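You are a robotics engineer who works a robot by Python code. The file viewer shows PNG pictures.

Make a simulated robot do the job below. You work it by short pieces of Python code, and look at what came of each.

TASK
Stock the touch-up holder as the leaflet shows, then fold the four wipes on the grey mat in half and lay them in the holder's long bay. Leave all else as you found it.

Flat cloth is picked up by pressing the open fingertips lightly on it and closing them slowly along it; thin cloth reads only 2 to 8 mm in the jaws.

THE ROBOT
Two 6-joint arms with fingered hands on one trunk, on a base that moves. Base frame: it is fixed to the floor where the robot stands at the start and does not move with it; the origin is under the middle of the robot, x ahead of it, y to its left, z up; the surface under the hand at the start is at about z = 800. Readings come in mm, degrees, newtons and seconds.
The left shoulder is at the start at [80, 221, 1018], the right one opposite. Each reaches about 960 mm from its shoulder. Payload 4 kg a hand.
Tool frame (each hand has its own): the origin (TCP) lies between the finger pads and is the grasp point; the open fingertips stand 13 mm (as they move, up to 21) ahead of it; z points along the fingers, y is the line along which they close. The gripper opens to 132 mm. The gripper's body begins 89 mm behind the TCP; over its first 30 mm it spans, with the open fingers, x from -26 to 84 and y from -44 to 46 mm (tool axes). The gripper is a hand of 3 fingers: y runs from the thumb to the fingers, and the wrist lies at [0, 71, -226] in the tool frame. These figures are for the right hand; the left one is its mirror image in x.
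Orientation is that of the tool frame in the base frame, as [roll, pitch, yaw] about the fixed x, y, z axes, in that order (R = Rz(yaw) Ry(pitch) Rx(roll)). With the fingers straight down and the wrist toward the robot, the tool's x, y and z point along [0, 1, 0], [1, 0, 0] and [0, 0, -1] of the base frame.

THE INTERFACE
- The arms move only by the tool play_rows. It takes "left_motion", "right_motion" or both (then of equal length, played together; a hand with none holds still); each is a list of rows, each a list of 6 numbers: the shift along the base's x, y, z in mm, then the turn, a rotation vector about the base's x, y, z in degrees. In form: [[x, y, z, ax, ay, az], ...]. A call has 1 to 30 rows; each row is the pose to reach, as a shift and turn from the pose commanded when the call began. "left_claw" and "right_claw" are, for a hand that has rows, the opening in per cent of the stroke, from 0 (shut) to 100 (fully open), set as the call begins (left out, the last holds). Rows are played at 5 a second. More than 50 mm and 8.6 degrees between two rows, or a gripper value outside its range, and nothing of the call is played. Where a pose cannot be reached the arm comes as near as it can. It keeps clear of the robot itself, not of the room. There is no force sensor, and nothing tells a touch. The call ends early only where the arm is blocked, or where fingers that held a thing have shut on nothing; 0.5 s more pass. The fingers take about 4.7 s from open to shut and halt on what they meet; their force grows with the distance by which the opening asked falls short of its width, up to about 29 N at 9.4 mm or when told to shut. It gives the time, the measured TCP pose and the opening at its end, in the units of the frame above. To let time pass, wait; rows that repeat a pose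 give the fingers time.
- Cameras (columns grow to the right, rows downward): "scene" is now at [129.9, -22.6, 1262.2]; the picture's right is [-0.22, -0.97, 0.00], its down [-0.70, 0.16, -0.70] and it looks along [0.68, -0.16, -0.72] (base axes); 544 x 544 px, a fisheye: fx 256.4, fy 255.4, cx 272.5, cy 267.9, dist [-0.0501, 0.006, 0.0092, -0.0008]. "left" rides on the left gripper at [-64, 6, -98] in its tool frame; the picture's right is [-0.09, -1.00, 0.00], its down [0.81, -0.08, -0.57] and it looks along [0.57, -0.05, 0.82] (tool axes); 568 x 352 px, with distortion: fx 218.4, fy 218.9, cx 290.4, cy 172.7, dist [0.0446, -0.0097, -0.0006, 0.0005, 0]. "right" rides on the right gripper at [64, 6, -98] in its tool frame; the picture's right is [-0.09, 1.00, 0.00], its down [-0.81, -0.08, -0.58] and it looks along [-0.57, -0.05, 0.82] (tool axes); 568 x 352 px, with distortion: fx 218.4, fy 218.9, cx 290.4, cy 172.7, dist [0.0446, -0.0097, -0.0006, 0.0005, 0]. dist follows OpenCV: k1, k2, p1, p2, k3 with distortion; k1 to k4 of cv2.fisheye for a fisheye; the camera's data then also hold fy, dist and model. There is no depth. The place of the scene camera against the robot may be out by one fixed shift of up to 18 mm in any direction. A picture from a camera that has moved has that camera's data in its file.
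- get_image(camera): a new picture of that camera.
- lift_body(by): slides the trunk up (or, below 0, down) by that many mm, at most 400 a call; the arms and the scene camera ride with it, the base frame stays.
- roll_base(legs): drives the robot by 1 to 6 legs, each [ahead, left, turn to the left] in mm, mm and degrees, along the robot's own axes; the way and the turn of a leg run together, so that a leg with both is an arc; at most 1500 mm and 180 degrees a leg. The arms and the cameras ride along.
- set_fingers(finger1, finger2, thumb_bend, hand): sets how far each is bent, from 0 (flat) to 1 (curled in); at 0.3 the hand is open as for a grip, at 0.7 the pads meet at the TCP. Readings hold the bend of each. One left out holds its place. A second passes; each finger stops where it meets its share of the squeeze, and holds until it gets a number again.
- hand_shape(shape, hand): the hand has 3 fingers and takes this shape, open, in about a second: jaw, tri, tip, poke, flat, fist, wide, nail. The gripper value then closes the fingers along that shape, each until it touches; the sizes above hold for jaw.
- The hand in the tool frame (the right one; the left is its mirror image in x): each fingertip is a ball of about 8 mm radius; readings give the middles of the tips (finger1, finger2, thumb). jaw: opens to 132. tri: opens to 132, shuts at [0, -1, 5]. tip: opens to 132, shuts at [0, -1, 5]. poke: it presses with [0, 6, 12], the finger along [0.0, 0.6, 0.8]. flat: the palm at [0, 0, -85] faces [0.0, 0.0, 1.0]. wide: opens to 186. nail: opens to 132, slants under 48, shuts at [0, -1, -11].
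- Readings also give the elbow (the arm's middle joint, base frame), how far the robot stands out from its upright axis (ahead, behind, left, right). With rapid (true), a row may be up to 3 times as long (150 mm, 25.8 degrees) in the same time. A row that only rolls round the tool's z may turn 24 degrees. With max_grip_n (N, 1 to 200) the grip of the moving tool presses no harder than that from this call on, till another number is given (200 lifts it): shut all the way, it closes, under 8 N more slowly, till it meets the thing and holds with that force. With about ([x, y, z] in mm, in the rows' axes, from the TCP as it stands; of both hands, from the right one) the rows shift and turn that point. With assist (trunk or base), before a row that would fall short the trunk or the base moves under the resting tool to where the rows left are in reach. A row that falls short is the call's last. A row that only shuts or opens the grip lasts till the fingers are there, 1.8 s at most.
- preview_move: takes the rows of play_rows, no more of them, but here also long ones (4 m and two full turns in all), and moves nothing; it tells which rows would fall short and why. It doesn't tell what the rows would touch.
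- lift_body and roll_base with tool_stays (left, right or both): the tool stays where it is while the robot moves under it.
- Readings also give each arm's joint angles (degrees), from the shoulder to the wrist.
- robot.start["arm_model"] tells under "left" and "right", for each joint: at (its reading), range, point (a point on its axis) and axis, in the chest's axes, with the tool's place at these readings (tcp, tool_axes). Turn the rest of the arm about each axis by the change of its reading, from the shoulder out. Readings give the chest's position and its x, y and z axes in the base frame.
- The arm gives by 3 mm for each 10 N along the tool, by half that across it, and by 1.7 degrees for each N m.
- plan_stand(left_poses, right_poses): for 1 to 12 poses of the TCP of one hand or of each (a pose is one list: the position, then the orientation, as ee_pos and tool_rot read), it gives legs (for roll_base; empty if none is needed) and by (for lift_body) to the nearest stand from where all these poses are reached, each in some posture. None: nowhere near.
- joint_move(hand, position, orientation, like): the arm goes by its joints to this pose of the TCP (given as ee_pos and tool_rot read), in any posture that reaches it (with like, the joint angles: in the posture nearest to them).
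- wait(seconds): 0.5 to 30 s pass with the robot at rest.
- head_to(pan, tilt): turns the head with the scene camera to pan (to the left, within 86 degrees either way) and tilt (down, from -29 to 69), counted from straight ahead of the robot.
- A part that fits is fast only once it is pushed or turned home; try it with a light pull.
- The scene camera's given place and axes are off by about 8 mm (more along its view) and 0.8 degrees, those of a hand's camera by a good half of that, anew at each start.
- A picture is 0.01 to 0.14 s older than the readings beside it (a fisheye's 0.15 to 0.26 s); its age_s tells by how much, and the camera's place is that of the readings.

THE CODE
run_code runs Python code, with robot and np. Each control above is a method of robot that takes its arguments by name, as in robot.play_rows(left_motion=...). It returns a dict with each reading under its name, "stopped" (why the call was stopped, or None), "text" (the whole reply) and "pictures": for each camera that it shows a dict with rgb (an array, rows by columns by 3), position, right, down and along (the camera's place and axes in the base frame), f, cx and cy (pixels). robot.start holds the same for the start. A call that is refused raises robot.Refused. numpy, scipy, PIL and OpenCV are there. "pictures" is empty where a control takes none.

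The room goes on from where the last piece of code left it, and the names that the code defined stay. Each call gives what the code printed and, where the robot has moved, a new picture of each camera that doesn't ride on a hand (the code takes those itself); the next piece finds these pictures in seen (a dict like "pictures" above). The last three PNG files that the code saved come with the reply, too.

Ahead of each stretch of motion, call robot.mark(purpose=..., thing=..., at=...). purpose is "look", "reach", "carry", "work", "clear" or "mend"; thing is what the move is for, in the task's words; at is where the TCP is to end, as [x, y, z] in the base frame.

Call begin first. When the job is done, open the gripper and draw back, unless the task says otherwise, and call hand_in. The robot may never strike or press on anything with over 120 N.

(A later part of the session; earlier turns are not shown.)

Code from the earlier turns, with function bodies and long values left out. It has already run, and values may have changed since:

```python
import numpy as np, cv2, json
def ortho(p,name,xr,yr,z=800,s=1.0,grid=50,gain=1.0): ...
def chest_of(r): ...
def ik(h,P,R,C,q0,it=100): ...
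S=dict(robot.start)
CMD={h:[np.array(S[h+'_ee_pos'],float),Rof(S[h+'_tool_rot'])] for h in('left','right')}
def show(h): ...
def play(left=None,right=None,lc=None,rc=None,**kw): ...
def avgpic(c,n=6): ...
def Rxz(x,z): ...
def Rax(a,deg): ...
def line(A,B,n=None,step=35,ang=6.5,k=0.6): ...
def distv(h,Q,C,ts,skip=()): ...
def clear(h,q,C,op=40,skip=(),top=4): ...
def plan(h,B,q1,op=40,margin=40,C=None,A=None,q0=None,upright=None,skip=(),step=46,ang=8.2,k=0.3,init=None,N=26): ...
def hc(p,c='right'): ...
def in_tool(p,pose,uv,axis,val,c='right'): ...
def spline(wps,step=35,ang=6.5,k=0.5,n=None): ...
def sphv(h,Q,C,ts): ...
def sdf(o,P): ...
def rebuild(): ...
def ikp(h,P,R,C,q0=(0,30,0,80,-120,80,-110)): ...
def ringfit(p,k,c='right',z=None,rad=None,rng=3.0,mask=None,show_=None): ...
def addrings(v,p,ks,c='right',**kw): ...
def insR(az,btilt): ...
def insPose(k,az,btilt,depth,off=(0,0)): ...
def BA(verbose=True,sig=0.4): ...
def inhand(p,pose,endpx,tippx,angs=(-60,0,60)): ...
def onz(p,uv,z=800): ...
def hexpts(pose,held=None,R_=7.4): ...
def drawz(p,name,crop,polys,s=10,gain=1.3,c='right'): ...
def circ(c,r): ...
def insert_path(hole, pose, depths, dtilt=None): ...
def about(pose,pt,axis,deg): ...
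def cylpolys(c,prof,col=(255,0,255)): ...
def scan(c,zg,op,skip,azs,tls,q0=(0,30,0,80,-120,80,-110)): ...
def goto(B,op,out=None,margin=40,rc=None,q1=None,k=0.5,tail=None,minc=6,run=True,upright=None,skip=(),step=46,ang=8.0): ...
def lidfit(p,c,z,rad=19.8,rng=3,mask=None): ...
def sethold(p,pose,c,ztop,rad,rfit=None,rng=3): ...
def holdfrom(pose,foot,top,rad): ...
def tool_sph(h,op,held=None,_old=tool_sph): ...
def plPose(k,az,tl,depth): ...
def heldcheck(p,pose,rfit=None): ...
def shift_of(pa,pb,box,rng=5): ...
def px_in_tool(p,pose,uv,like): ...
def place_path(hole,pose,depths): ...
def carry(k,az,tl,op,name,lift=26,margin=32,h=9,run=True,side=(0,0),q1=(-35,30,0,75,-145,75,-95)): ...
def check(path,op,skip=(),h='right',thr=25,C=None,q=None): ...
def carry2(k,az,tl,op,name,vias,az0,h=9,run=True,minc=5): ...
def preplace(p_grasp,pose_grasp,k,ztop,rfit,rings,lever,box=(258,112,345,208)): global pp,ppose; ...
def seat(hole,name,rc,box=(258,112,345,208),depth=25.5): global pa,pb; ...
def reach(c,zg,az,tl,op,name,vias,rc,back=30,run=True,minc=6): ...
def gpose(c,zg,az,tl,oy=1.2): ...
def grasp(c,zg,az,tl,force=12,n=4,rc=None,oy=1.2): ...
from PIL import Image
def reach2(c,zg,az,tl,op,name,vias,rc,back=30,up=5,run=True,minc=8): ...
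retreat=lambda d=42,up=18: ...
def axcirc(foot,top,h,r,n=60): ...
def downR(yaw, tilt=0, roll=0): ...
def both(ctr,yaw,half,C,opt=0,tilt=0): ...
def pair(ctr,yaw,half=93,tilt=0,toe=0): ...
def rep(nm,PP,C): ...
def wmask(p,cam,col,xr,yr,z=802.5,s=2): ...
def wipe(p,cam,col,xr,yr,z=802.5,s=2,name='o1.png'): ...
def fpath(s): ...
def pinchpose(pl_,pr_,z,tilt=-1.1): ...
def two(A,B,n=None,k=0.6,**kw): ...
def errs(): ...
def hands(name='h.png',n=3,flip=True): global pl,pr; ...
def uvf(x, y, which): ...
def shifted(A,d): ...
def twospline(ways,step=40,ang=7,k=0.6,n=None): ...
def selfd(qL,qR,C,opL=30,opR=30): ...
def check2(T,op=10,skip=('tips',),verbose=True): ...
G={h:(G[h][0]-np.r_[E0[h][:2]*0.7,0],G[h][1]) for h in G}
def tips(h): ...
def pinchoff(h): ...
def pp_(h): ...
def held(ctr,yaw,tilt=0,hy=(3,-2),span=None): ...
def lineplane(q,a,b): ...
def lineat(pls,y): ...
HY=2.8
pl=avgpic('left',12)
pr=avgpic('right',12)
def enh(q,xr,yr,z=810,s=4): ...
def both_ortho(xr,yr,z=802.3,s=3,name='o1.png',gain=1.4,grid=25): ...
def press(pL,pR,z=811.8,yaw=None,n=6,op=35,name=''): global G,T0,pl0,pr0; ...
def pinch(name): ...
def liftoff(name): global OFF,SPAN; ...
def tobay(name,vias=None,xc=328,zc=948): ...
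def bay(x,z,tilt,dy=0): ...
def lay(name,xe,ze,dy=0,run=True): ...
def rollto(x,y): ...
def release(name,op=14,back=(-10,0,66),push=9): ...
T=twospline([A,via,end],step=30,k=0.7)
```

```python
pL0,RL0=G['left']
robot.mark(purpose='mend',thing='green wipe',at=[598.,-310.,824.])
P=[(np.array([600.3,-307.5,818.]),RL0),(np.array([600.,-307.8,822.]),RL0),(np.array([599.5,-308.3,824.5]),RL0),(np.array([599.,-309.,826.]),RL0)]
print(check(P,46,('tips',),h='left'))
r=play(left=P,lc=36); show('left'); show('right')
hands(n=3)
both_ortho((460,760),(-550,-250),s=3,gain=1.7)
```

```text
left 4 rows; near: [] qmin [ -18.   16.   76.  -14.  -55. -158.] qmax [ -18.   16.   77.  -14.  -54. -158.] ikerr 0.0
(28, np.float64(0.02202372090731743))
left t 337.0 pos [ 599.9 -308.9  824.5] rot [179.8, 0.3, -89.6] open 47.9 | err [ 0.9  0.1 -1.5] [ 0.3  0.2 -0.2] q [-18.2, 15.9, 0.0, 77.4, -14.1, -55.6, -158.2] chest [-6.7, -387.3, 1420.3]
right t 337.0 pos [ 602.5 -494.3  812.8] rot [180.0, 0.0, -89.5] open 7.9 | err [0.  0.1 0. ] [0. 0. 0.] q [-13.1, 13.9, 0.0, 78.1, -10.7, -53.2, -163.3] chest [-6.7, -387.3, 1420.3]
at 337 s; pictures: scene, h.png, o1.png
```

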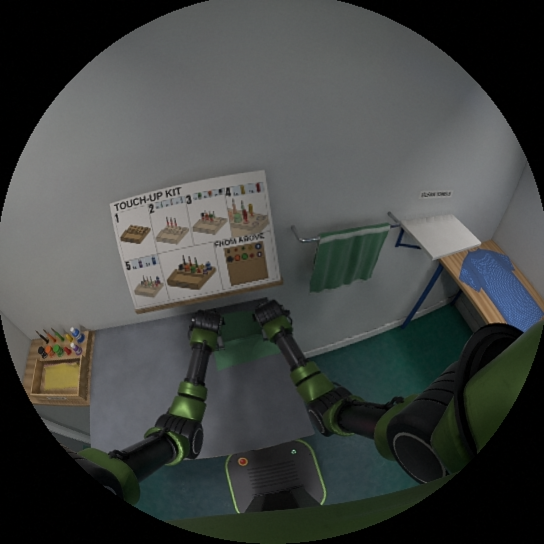

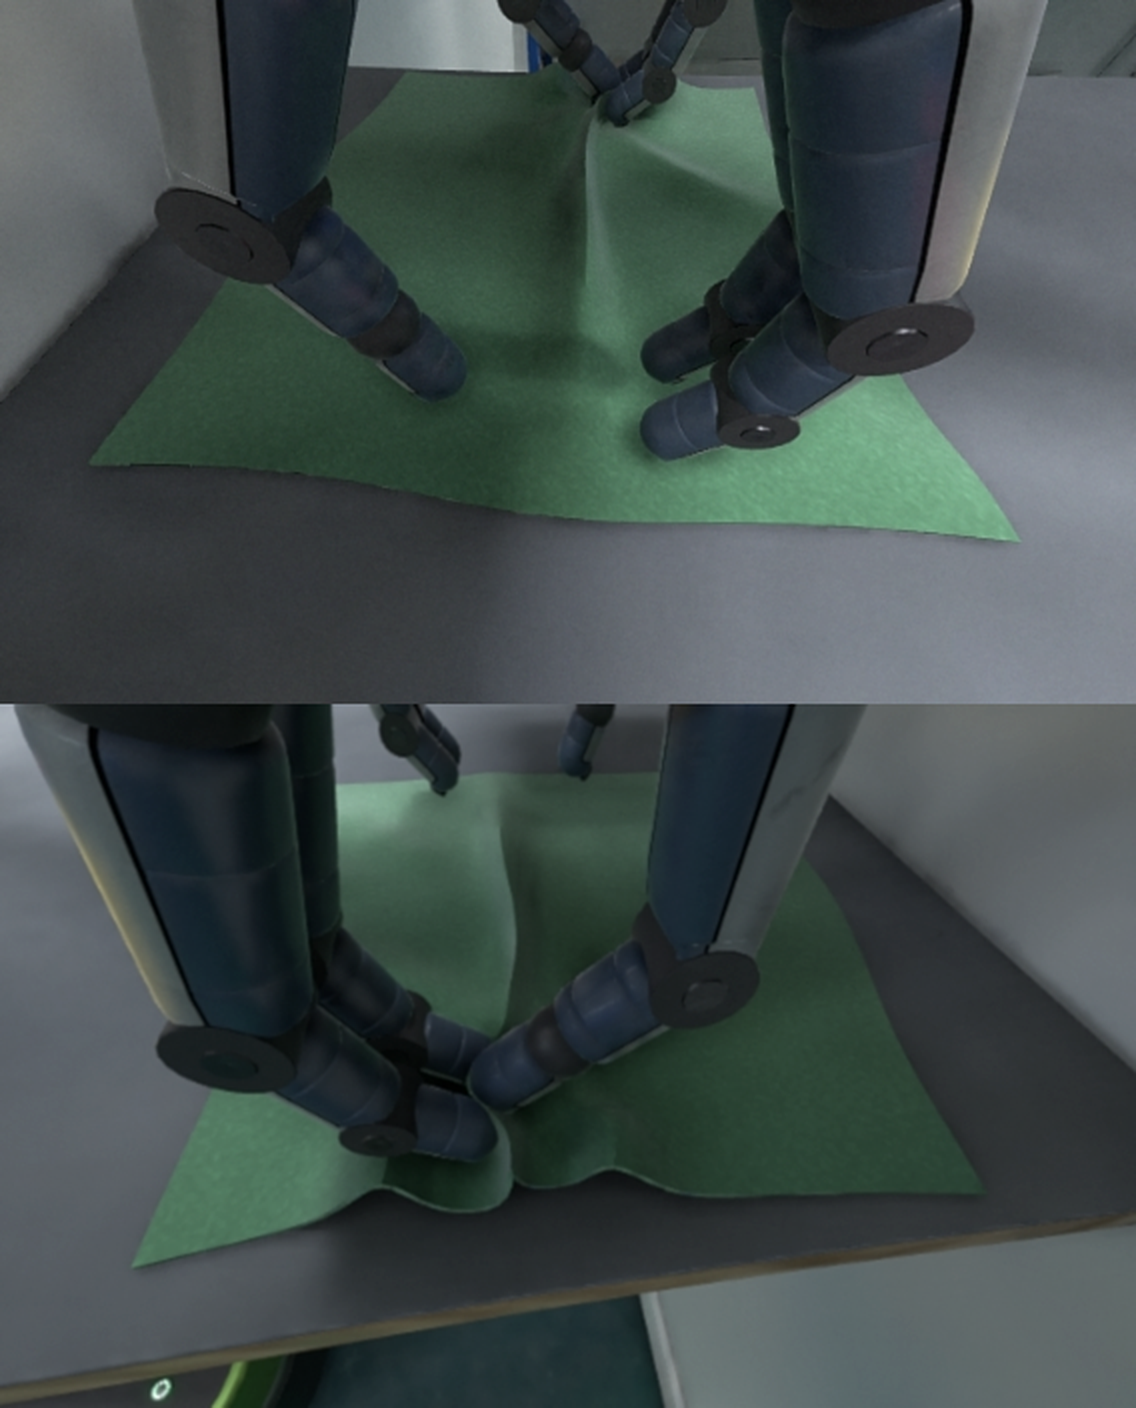

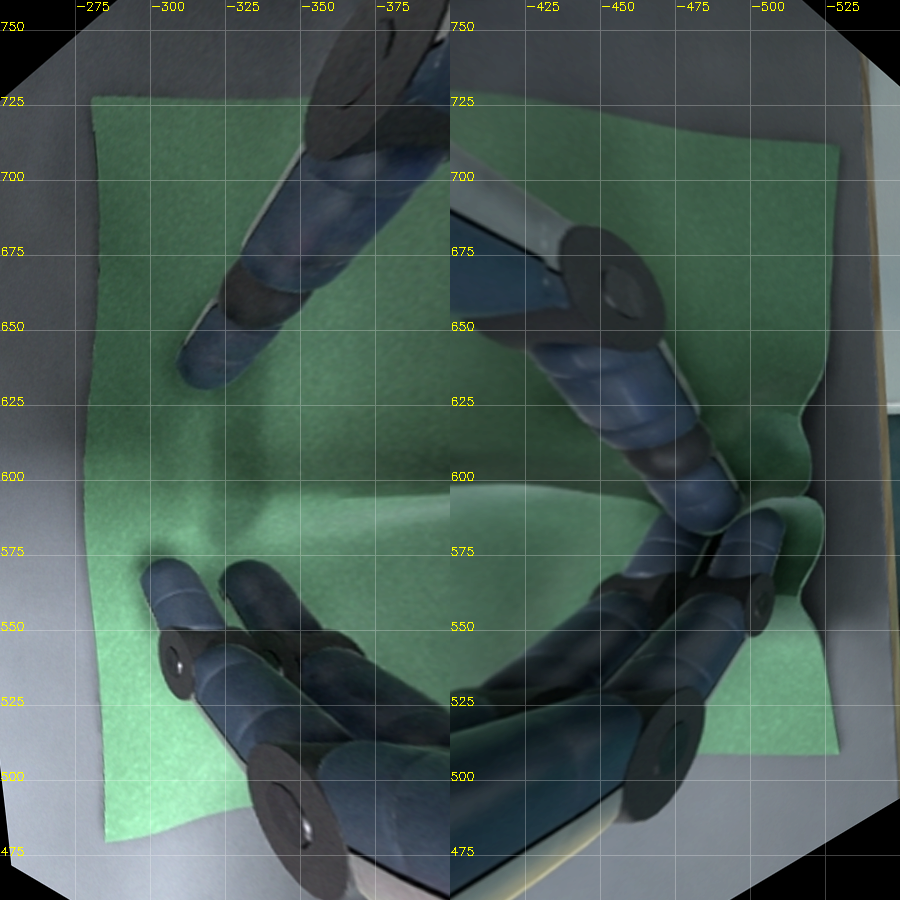

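```python
def fz(p,x0,y0,x1,y1,s=5,gain=1.9,name='z.png'):
    im=p['rgb'][::-1,::-1][y0:y1,x0:x1]
    im=cv2.resize(im,None,fx=s,fy=s,interpolation=cv2.INTER_CUBIC); im=np.clip(im.astype(float)*gain,0,255).astype(np.uint8)
    Image.fromarray(im).save(name)
pr=avgpic('right',6); pl=avgpic('left',6)
fz(pr,140,140,370,290,s=5,gain=2.4,name='z.png')
fz(pl,220,10,400,130,s=6,gain=2.0,name='z2.png')
```

```text
at 337 s; pictures: z.png, z2.png
```

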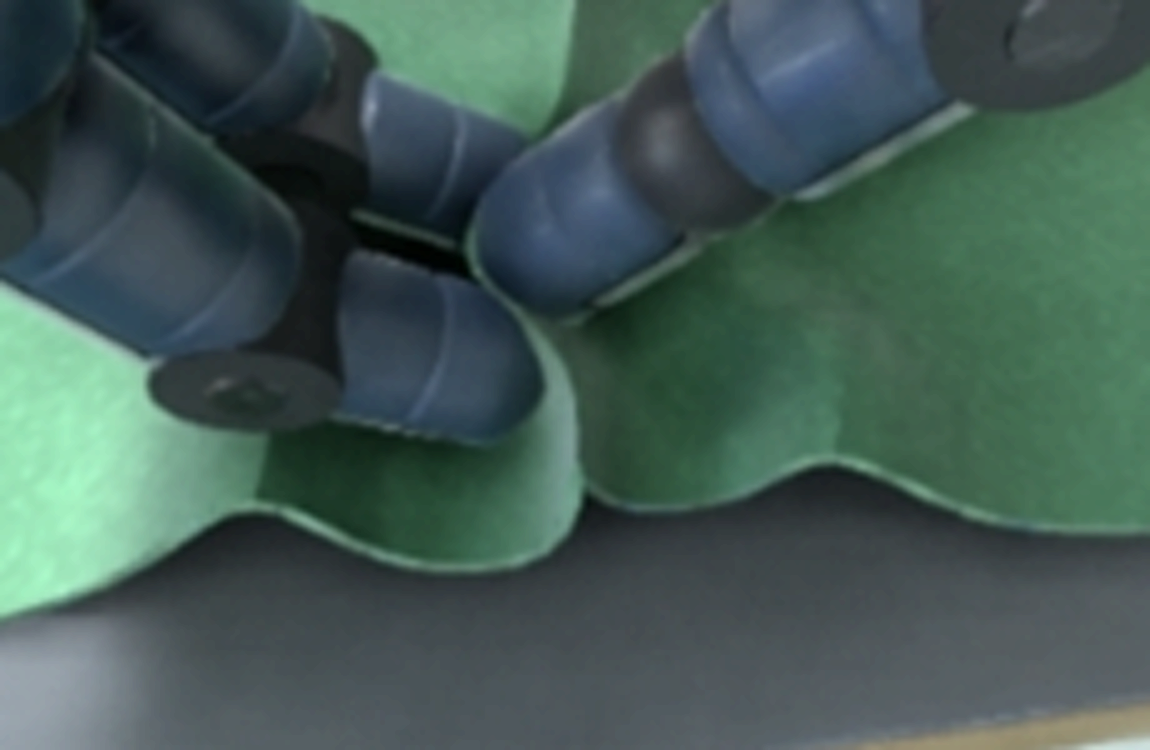

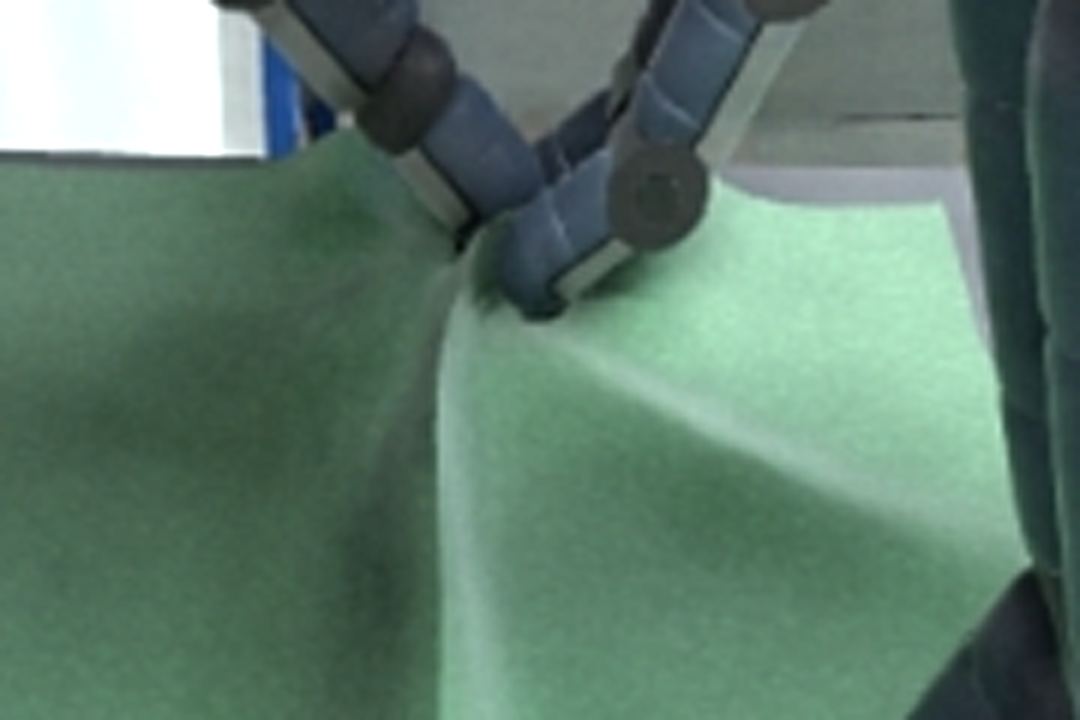

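```python
GL=(np.array([599.0,-313.0,811.6]),downR(0.5,0))
P=line(CMD['left'],GL,n=5,k=1.0)
print(check(P,46,('tips',),h='left'))
robot.mark(purpose='mend',thing='green wipe',at=list(map(float,GL[0])))
r=play(left=P); show('left'); print(tips('left'))
if not r['stopped']:
    r=play(left=[GL],lc=0,max_grip_n=200); show('left'); show('right'); print(tips('left'),S['left_fingertips'],S['right_fingertips'])
hands(n=3)
```

```text
left 5 rows; near: [] qmin [ -19.   16.   75.  -15.  -55. -158.] qmax [ -18.   16.   77.  -14.  -53. -157.] ikerr 0.0
(30, np.float64(0.04735201624595402))
left t 338.1 pos [ 599.8 -311.7  814.2] rot [179.9, 0.4, -89.6] open 47.9 | err [0.8 1.3 2.6] [ 0.4  0.1 -0.1] q [-18.6, 16.2, 0.0, 75.0, -14.9, -53.8, -157.2] chest [-7.7, -386.9, 1420.5]
[[ 568.7 -299.   809.2]
 [ 567.3 -324.   808.5]
 [ 631.9 -311.5  810. ]]
STOPPED: stopped in row 1 (left hand): the held thing left the tool; the commanded pose is now the measured one
t: 340.5
left_ee_pos: [601.1, -313.8, 812.9]
left_tool_rot: [179.9, 0.0, -89.7]
left_opening: 9.4
left_shape: jaw
left_bend: [0.71, 0.71, 0.81]
left_fingertips: [[-12.2, 7.5, 2.2], [11.9, 6.4, 2.2], [0.1, -2.6, -1.0]]
left_joint angles: [-18.6, 16.2, 0.0, 75.0, -14.4, -53.4, -157.2]
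left_elbow: [202.0, -209.0, 1071.0]
right_ee_pos: [602.3, -494.0, 813.0]
right_tool_rot: [180.0, 0.0, -89.5]
right_opening: 7.9
right_shape: jaw
right_bend: [0.65, 0.65, 0.72]
right_fingertips: [[11.2, 18.0, 2.9], [-11.6, 18.0, 2.7], [0.1, 8.6, -2.5]]
right_joint angles: [-13.1, 13.9, 0.0, 78.3, -10.8, -53.3, -163.
left t 340.5 pos [ 601.1 -313.8  812.9] rot [179.9, 0.0, -89.7] open 9.4 | err [0. 0. 0.] [0. 0. 0.] q [-18.6, 16.2, 0.0, 75.0, -14.4, -53.4, -157.2] chest [-6.2, -387.4, 1420.2]
right t 340.5 pos [ 602.3 -494.   813. ] rot [180.0, 0.0, -89.5] open 7.9 | err [-0.2  0.4  0.2] [0. 0. 0.] q [-13.1, 13.9, 0.0, 78.3, -10.8, -53.3, -163.2] chest [-6.2, -387.4, 1420.2]
[[ 593.5 -301.6  810.7]
 [ 594.8 -325.7  810.7]
 [ 603.7 -313.9  813.9]] [[-12.2, 7.5, 2.2], [11.9, 6.4, 2.2], [0.1, -2.6, -1.0]] [[11.2, 18.0, 2.9], [-11.6, 18.0, 2.7], [0.1, 8.6, -2.5]]
at 340 s; pictures: scene, h.png
```

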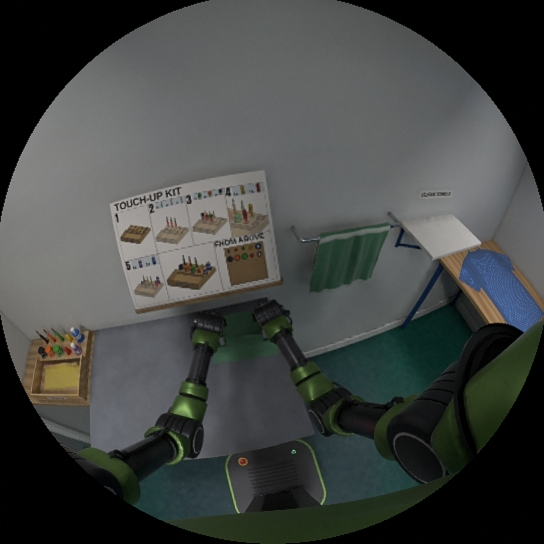

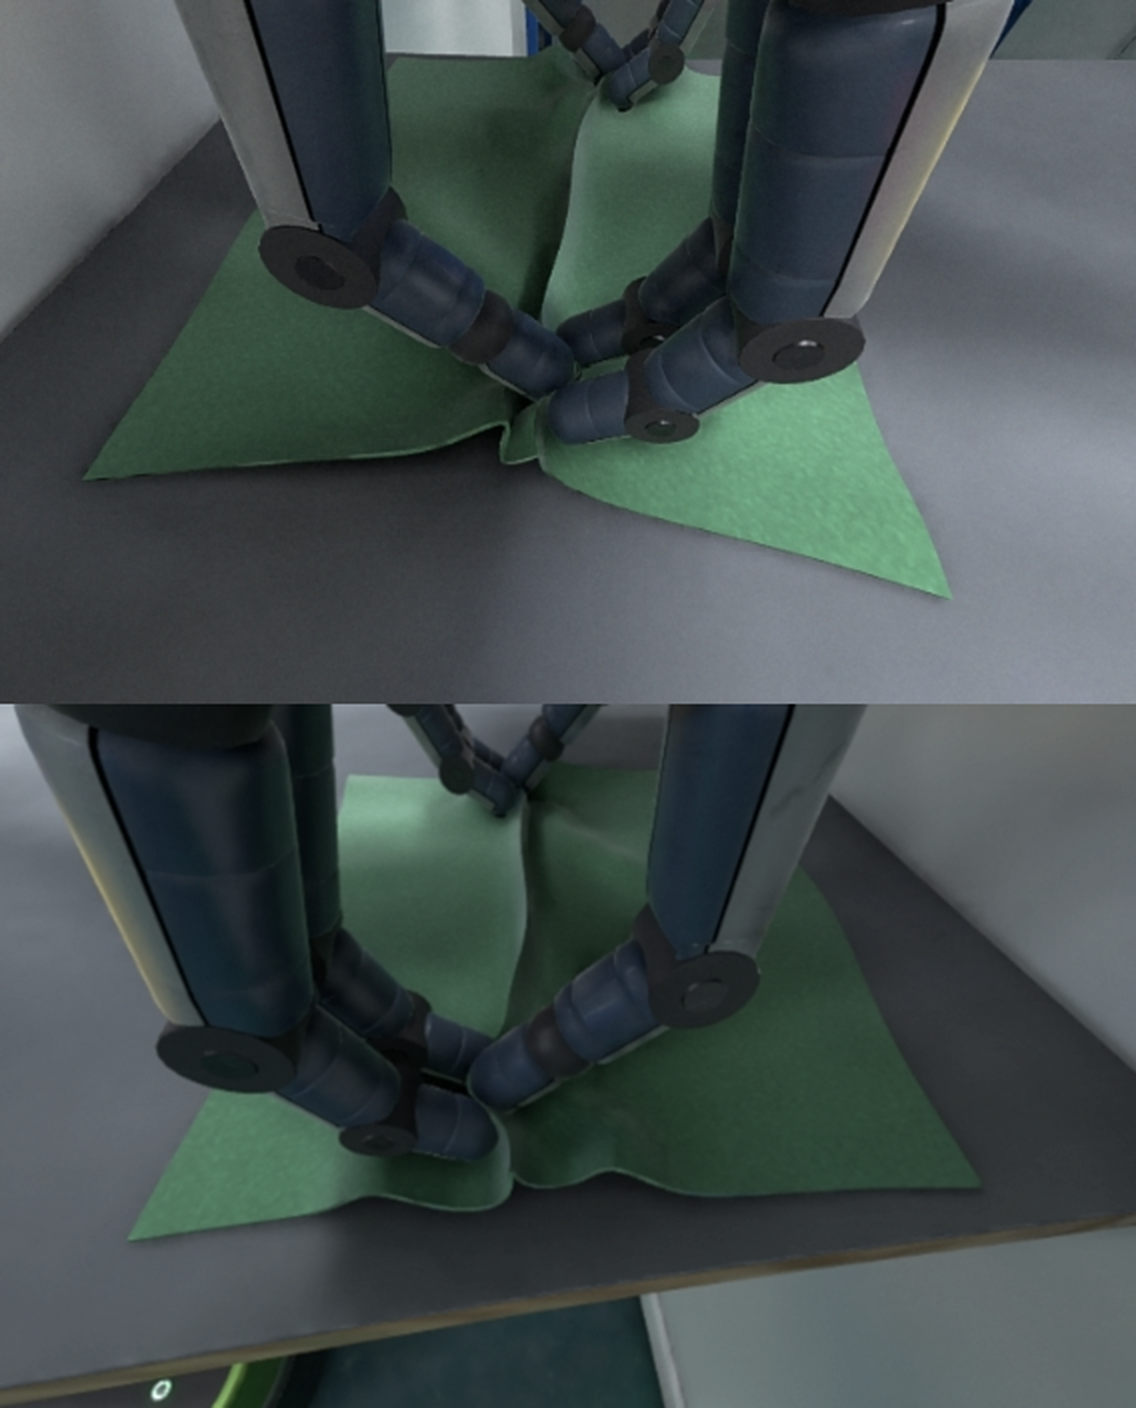

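```python
OFF={h:pinchoff(h) for h in('left','right')}; SPAN=np.linalg.norm(pp_('left')-pp_('right')); print(OFF,SPAN,pp_('left'),pp_('right'))
A={h:CMD[h] for h in('left','right')}
def atp(d,tilt):
    o={}
    for h in A:
        R=Rax(np.array([0,1.,0]),-tilt)@A[h][1]; o[h]=(A[h][0]+A[h][1]@OFF[h]+np.array(d,float)-R@OFF[h],R)
    return o
seq=[((0,0,2),0),((0,0,4.5),0),((0,0,8.5),.5),((0,0,15),2),((-1,0,24),4.5),((-3,0,34),7),((-6,0,44),9)]
T={h:[atp(d,t)[h] for d,t in seq] for h in A}
print(check2(T,op=12))
C=chest_of(S)
for h in T:
    q=np.array(S[h+'_joint angles'],float); o=[]
    for p_,R_ in T[h]:
        q,e=ik(h,p_,R_,C,q); o.append(clear(h,q,C,12,('tips','mat'),1)[0][0])
    print(h,o)
```

```text
{'left': array([0. , 2.2, 0. ]), 'right': array([ 0. , 13.3,  0. ])} 180.96617545339686 [ 598.9 -313.8  812.9] [ 589.2 -494.5  812.8]
left 7 rows; near: [] qmin [ -20.   10.   75.  -19.  -54. -157.] qmax [ -19.   16.   88.  -14.  -53. -155.] ikerr 0.0
right 7 rows; near: [] qmin [ -14.    8.   78.  -14.  -54. -163.] qmax [ -13.   14.   92.  -11.  -52. -162.] ikerr 0.0
self (50, 'wrist', 'wrist')
preview ok
True
left [38, 36, 33, 30, 30, 32, 35]
right [44, 42, 40, 38, 39, 43, 47]
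at 340 s; pictures: scene
```

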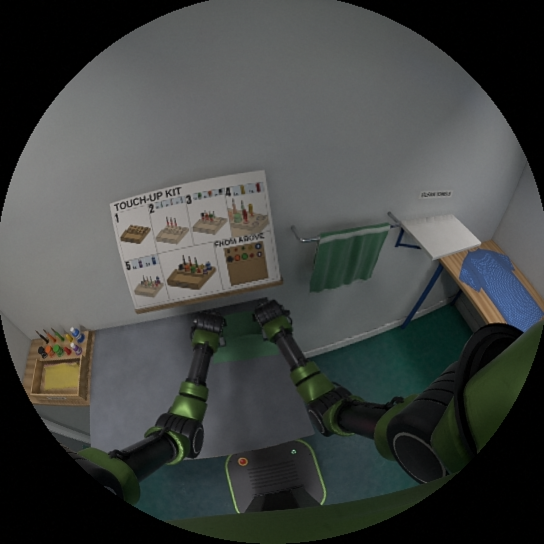

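```python
robot.mark(purpose='work',thing='green wipe',at=list(map(float,T['right'][-1][0])))
r=play(left=T['left'],right=T['right']); show('left'); show('right'); print(S['left_fingertips'],S['right_fingertips'])
OFF={h:pinchoff(h) for h in A}; SPAN=np.linalg.norm(pp_('left')-pp_('right')); print(OFF,SPAN,pp_('left'),pp_('right'))
hands(n=2)
```

```text
left t 342.4 pos [ 594.2 -313.8  857. ] rot [-171.0, 0.0, -89.7] open 9.0 | err [-0.9  0.  -0.2] [ 0.  -0.1  0. ] q [-20.2, 9.8, 0.0, 88.6, -18.8, -52.5, -155.0] chest [-7.3, -387.3, 1420.3]
right t 342.4 pos [ 595.8 -493.9  859.3] rot [-171.0, -0.2, -89.6] open 7.6 | err [-0.5  0.5  0.4] [-0.1 -0.  -0.1] q [-14.5, 7.6, 0.0, 91.8, -14.3, -52.1, -161.4] chest [-7.3, -387.3, 1420.3]
[[-12.2, 7.5, 2.2], [11.9, 6.4, 2.2], [0.1, -2.6, -1.0]] [[11.2, 18.0, 2.9], [-12.5, 17.2, 3.3], [0.1, 8.6, -2.5]]
{'left': array([0. , 2.2, 0. ]), 'right': array([ 0. , 13.1,  0. ])} 180.95391020613647 [ 592.9 -313.8  856.9] [ 583.4 -494.5  856.8]
at 343 s; pictures: scene, h.png
```

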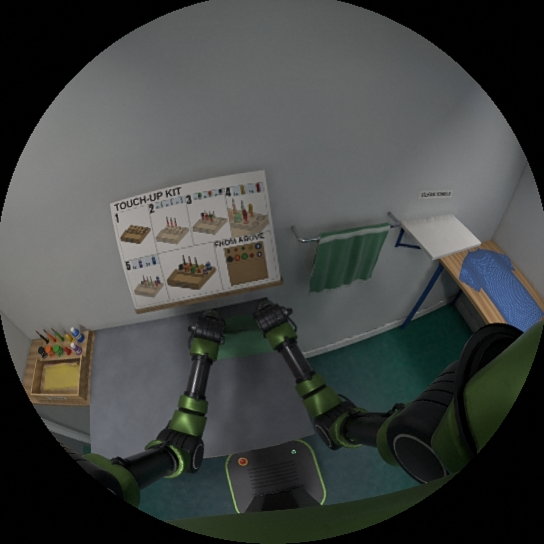

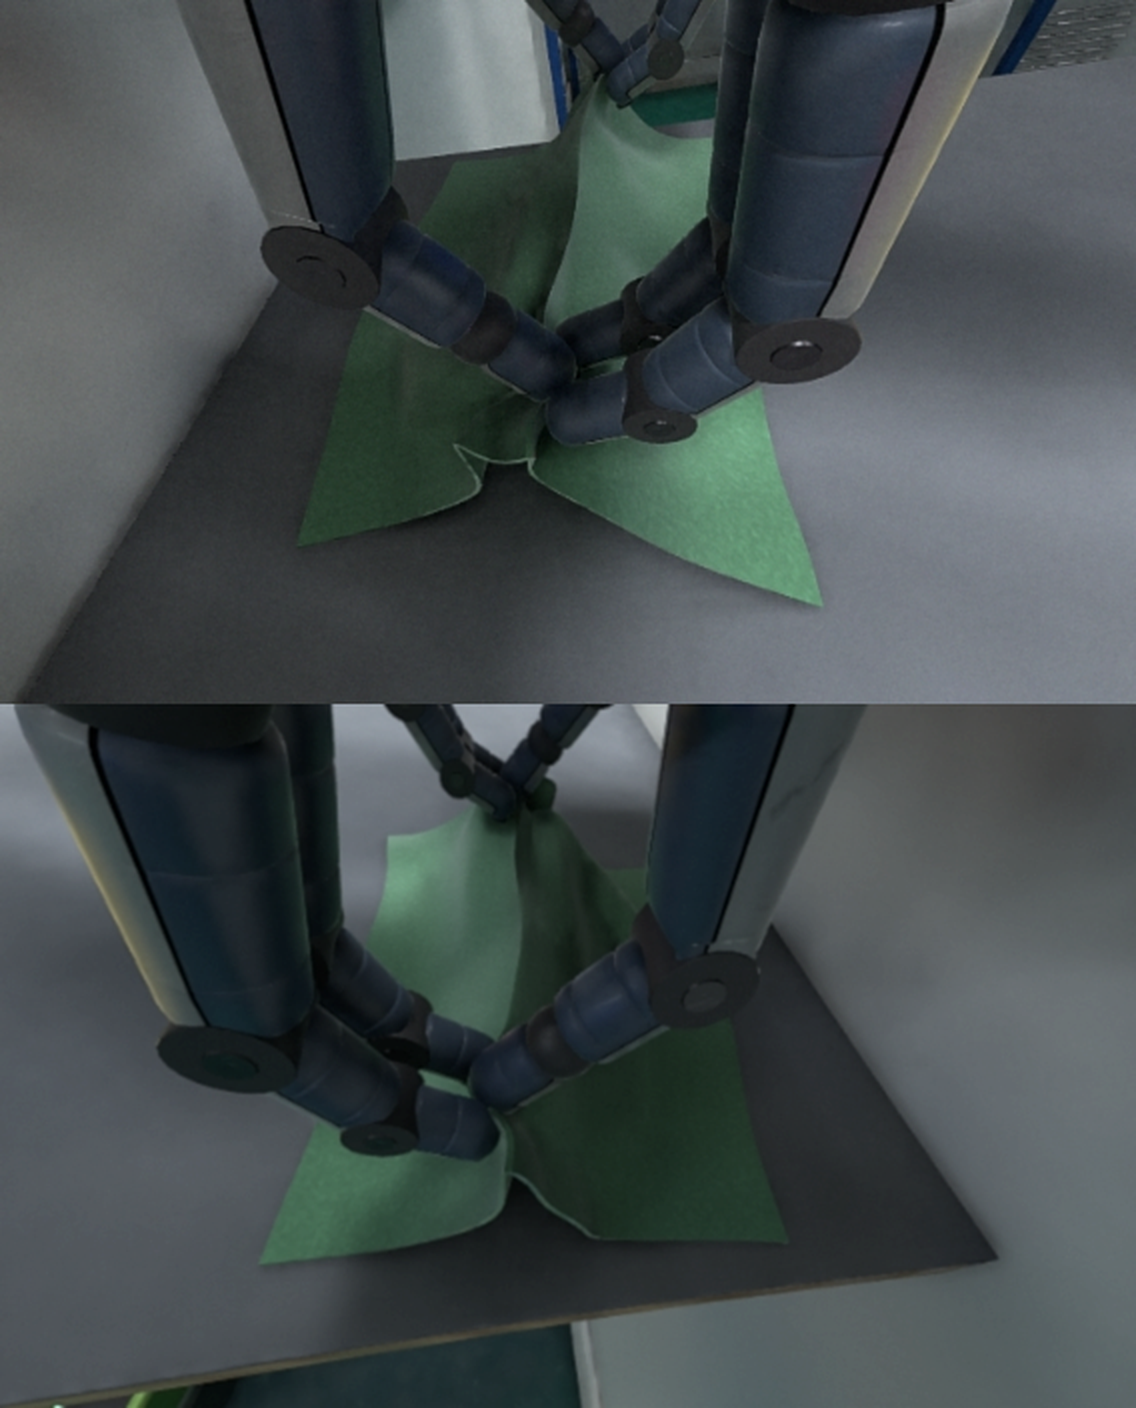

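```python
A={h:CMD[h] for h in('left','right')}; c0=(pp_('left')+pp_('right'))/2; d=pp_('left')-pp_('right'); y0=np.degrees(np.arctan2(-d[0],d[1])); print(c0,y0)
bx,by,hd=S['robot x, y, heading']
vias=[held((577,-402,893),y0+.5,14,(0.6,0.3),SPAN),held((548,-396,929),y0+1.5,14,(1.2,0.2),SPAN),held((465,-372,949),0.5,7,(2.4,0),SPAN)]
end=held((328+(bx+13),by+63,948),HY+hd,0,(3+hd,-1+hd),SPAN)
T=twospline([A]+vias+[end],step=26,k=0.7)
print(np.round([p+R@OFF['right'] for p,R in T['right']]).tolist())
print(check2(T,op=12))
C=chest_of(S)
for h in T:
    q=np.array(S[h+'_joint angles'],float); o=[]
    for p_,R_ in T[h]:
        q,e=ik(h,p_,R_,C,q); o.append(clear(h,q,C,12,('tips','mat'),1)[0][0])
    print(h,o)
```

```text
[ 588.2 -404.2  856.9] -3.0179465496780566
[[582.0, -494.0, 863.0], [580.0, -494.0, 873.0], [576.0, -493.0, 885.0], [570.0, -492.0, 899.0], [560.0, -490.0, 915.0], [545.0, -486.0, 929.0], [526.0, -481.0, 940.0], [504.0, -475.0, 946.0], [481.0, -468.0, 948.0], [458.0, -460.0, 949.0], [436.0, -452.0, 950.0], [415.0, -444.0, 950.0], [396.0, -437.0, 950.0], [378.0, -430.0, 949.0], [364.0, -424.0, 949.0], [351.0, -419.0, 949.0], [342.0, -415.0, 948.0], [336.0, -413.0, 948.0]]
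left 18 rows; near: [] qmin [ -23.  -25.   90.  -22.  -78. -158.] qmax [ -20.    9.  140.  -16.  -53. -154.] ikerr 0.0
right 18 rows; near: [] qmin [ -43.  -11.   93.  -27.  -87. -161.] qmax [ -15.    7.  130.  -14.  -52. -142.] ikerr 0.1
self (48, 'wrist', 'wrist')
preview ok
True
left [38, 43, 48, 43, 40, 38, 45, 52, 65, 81, 99, 116, 134, 149, 163, 174, 183, 189]
right [50, 54, 51, 46, 42, 39, 44, 50, 62, 77, 93, 110, 126, 140, 153, 164, 172, 177]
at 343 s; pictures: scene
```

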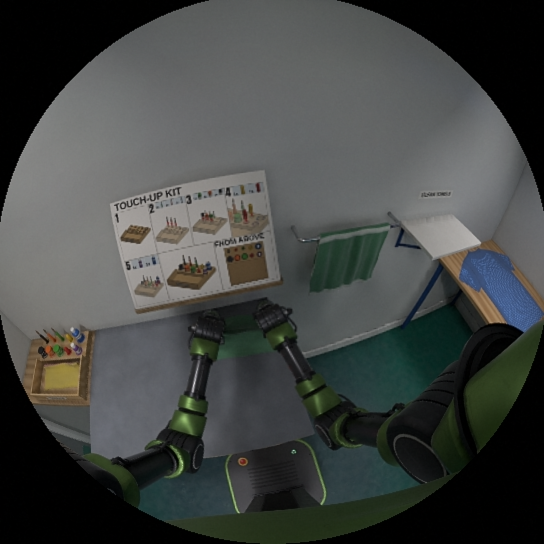

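```python
robot.mark(purpose='work',thing='green wipe',at=list(map(float,T['right'][-1][0])))
r=play(left=T['left'],right=T['right']); show('left'); show('right')
hands(n=3)
```

```text
left t 346.6 pos [ 326.6 -231.3  948. ] rot [-179.8, 0.1, -86.3] open 9.0 | err [-0.1  0.5 -0. ] [ 0.1 -0.2 -0. ] q [-21.5, -25.3, 0.0, 140.0, -16.0, -77.6, -157.3] chest [-9.2, -386.8, 1420.3]
right t 346.6 pos [ 348.4 -412.2  948.3] rot [179.9, 0.3, -90.3] open 7.2 | err [-0.3  0.4  0.3] [0.3 0.1 0. ] q [-42.7, -11.4, 0.0, 129.8, -26.3, -87.3, -142.3] chest [-9.2, -386.8, 1420.3]
at 347 s; pictures: scene, h.png
```

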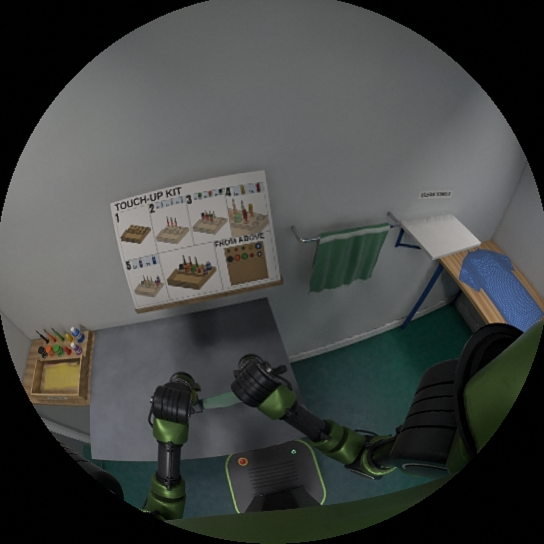

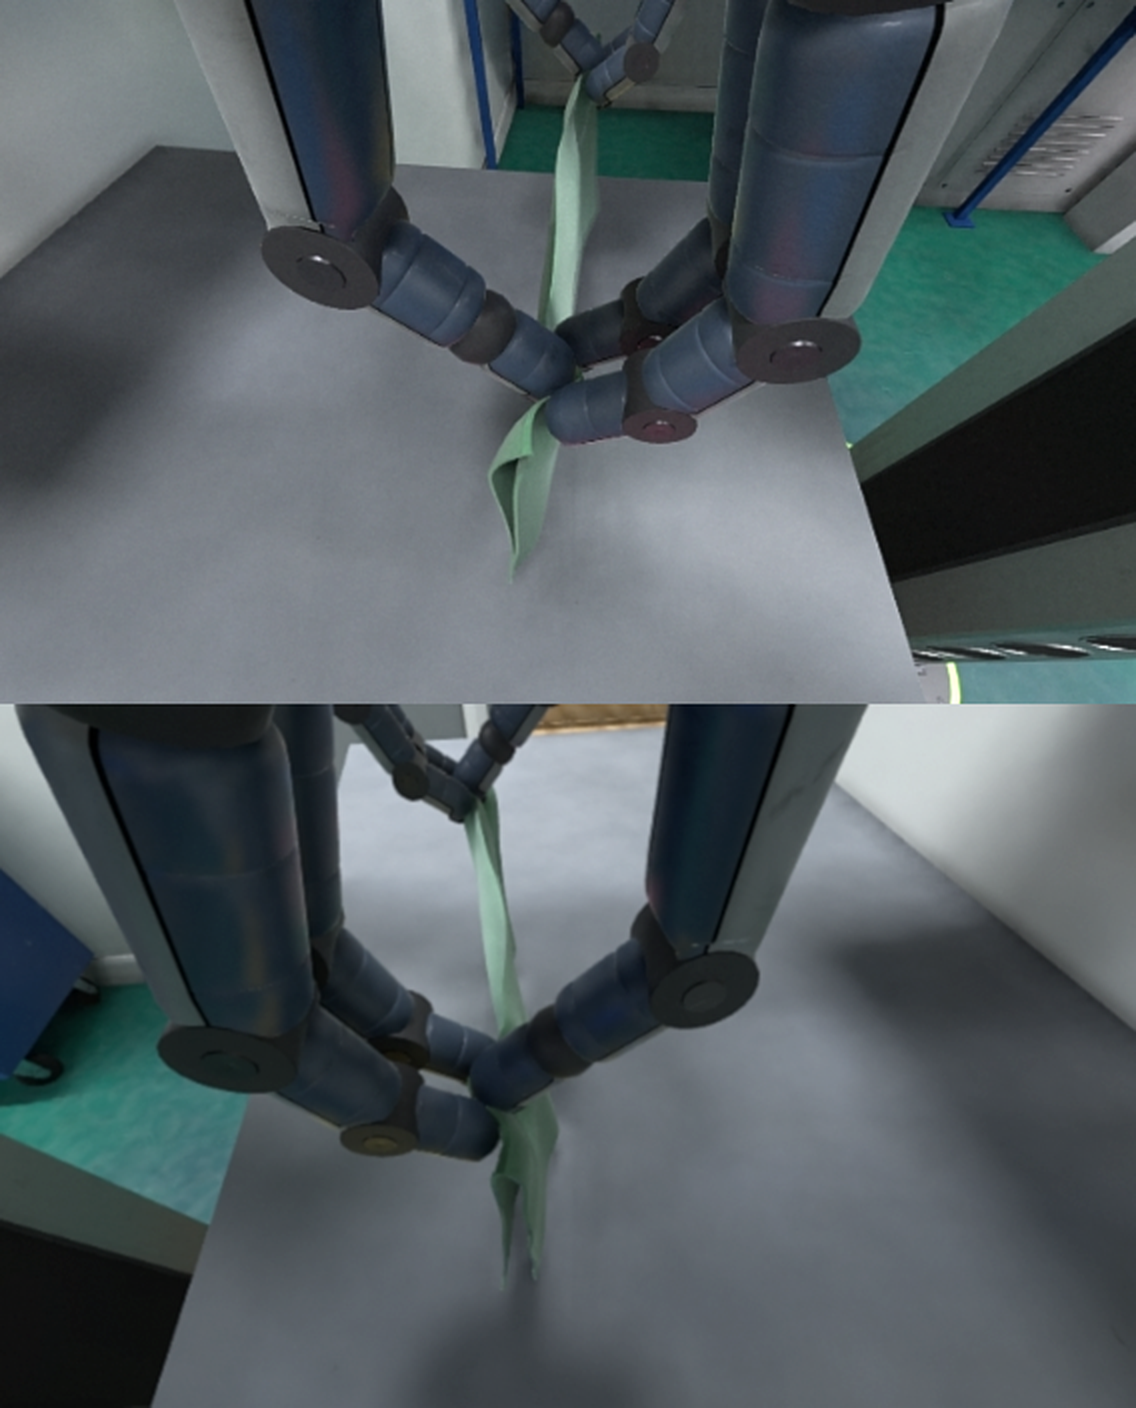

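```python
robot.mark(purpose='carry',thing='green wipe',at=[520.,380.,845.])
rollto(-13,402); show('left'); show('right'); print(pp_('left'),pp_('right'))
hands(n=3)
ps=robot.get_image(camera='scene')['pictures']['scene']
ortho(hc(ps,'scene'),'o2.png',(330,720),(280,660),z=820,s=2.5,grid=50,gain=1.4)
```

```text
[-7.4, 408.7, 0.5] [-10.9, 404.3, 1420.3]
left t 351.6 pos [325.2 559.7 947.9] rot [-179.8, 0.1, -86.4] open 8.6 | err [0. 0. 0.] [0. 0. 0.] q [-21.5, -25.3, 0.0, 140.0, -16.0, -77.6, -157.3] chest [-10.9, 404.3, 1420.3]
right t 351.6 pos [346.7 378.9 948.2] rot [179.9, 0.3, -90.4] open 7.2 | err [0. 0. 0.] [0. 0. 0.] q [-42.7, -11.4, 0.0, 129.7, -26.2, -87.4, -142.3] chest [-10.9, 404.3, 1420.3]
[323.  559.6 947.9] [333.6 379.  948.2]
at 352 s; pictures: scene, h.png, o2.png
```

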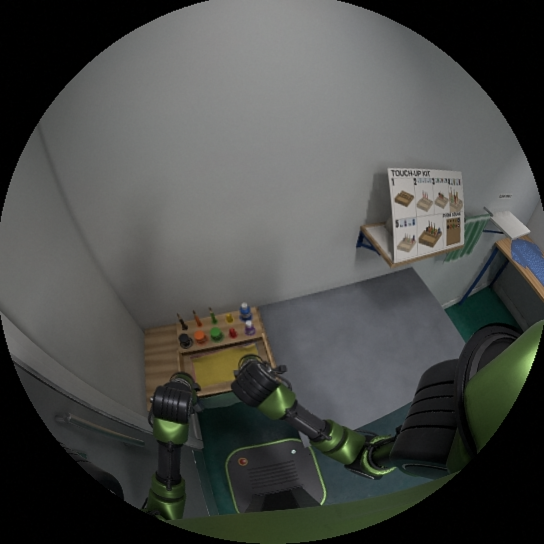

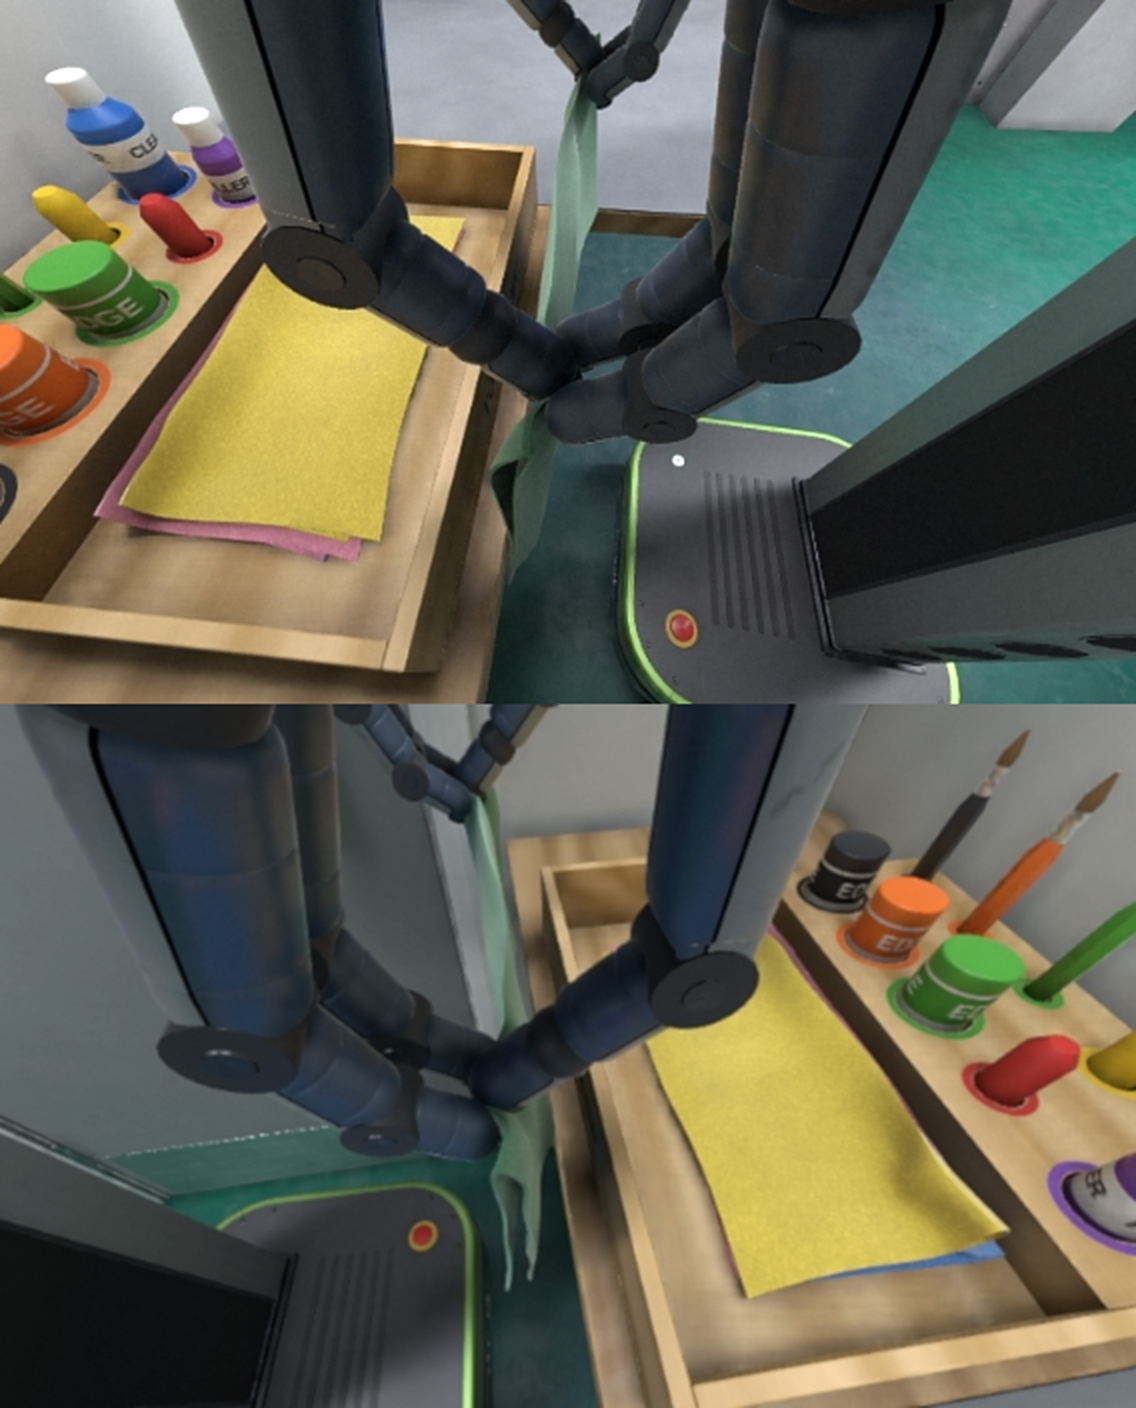

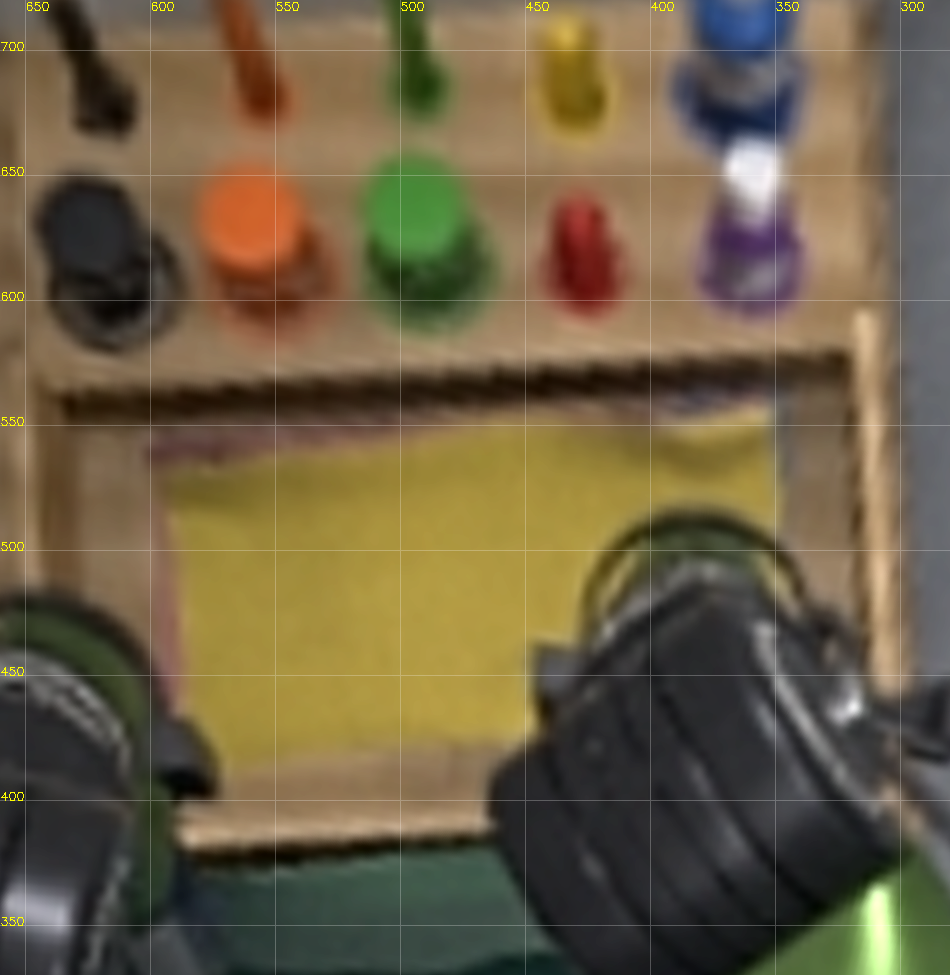

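```python
lay('green wipe',511,844,-2)
both_ortho((370,580),(310,630),z=825,s=4,grid=50)
```

```text
[[338.0, 378.0, 941.0], [345.0, 376.0, 930.0], [355.0, 374.0, 918.0], [370.0, 374.0, 907.0], [388.0, 374.0, 899.0], [408.0, 376.0, 892.0], [429.0, 377.0, 886.0], [449.0, 378.0, 878.0], [467.0, 379.0, 869.0], [482.0, 379.0, 859.0], [496.0, 380.0, 852.0], [507.0, 381.0, 847.0], [515.0, 381.0, 844.0]]
left 13 rows; near: [(5, 20, 'hfront', 'f1')] qmin [ -22.  -25.  105.  -20.  -76. -157.] qmax [ -13.   -9.  138.  -16.  -44. -156.] ikerr 0.0
right 13 rows; near: [(12, 19, 'hblock', 'thumb')] qmin [ -42.  -12.   96.  -34.  -85. -142.] qmax [ -30.    1.  128.  -27.  -51. -137.] ikerr 0.0
self (49, 'wrist', 'wrist')
preview ok
left t 355.1 pos [508.8 562.9 844.4] rot [-165.0, 0.0, -86.8] open 7.6 | err [ 0.1  0.9 -0.2] [ 0.  -0.   0.2] q [-13.4, -9.0, 0.0, 105.4, -18.8, -43.9, -156.9] chest [-10.0, 405.7, 1420.3]
right t 355.1 pos [528.4 381.8 847.6] rot [-165.0, 0.1, -91.0] open 7.2 | err [0.3 0.9 0.2] [ 0.1 -0.   0. ] q [-30.4, 0.4, 0.0, 96.3, -33.7, -51.3, -137.6] chest [-10.0, 405.7, 1420.3]
at 355 s; pictures: scene, h.png, o1.png
```

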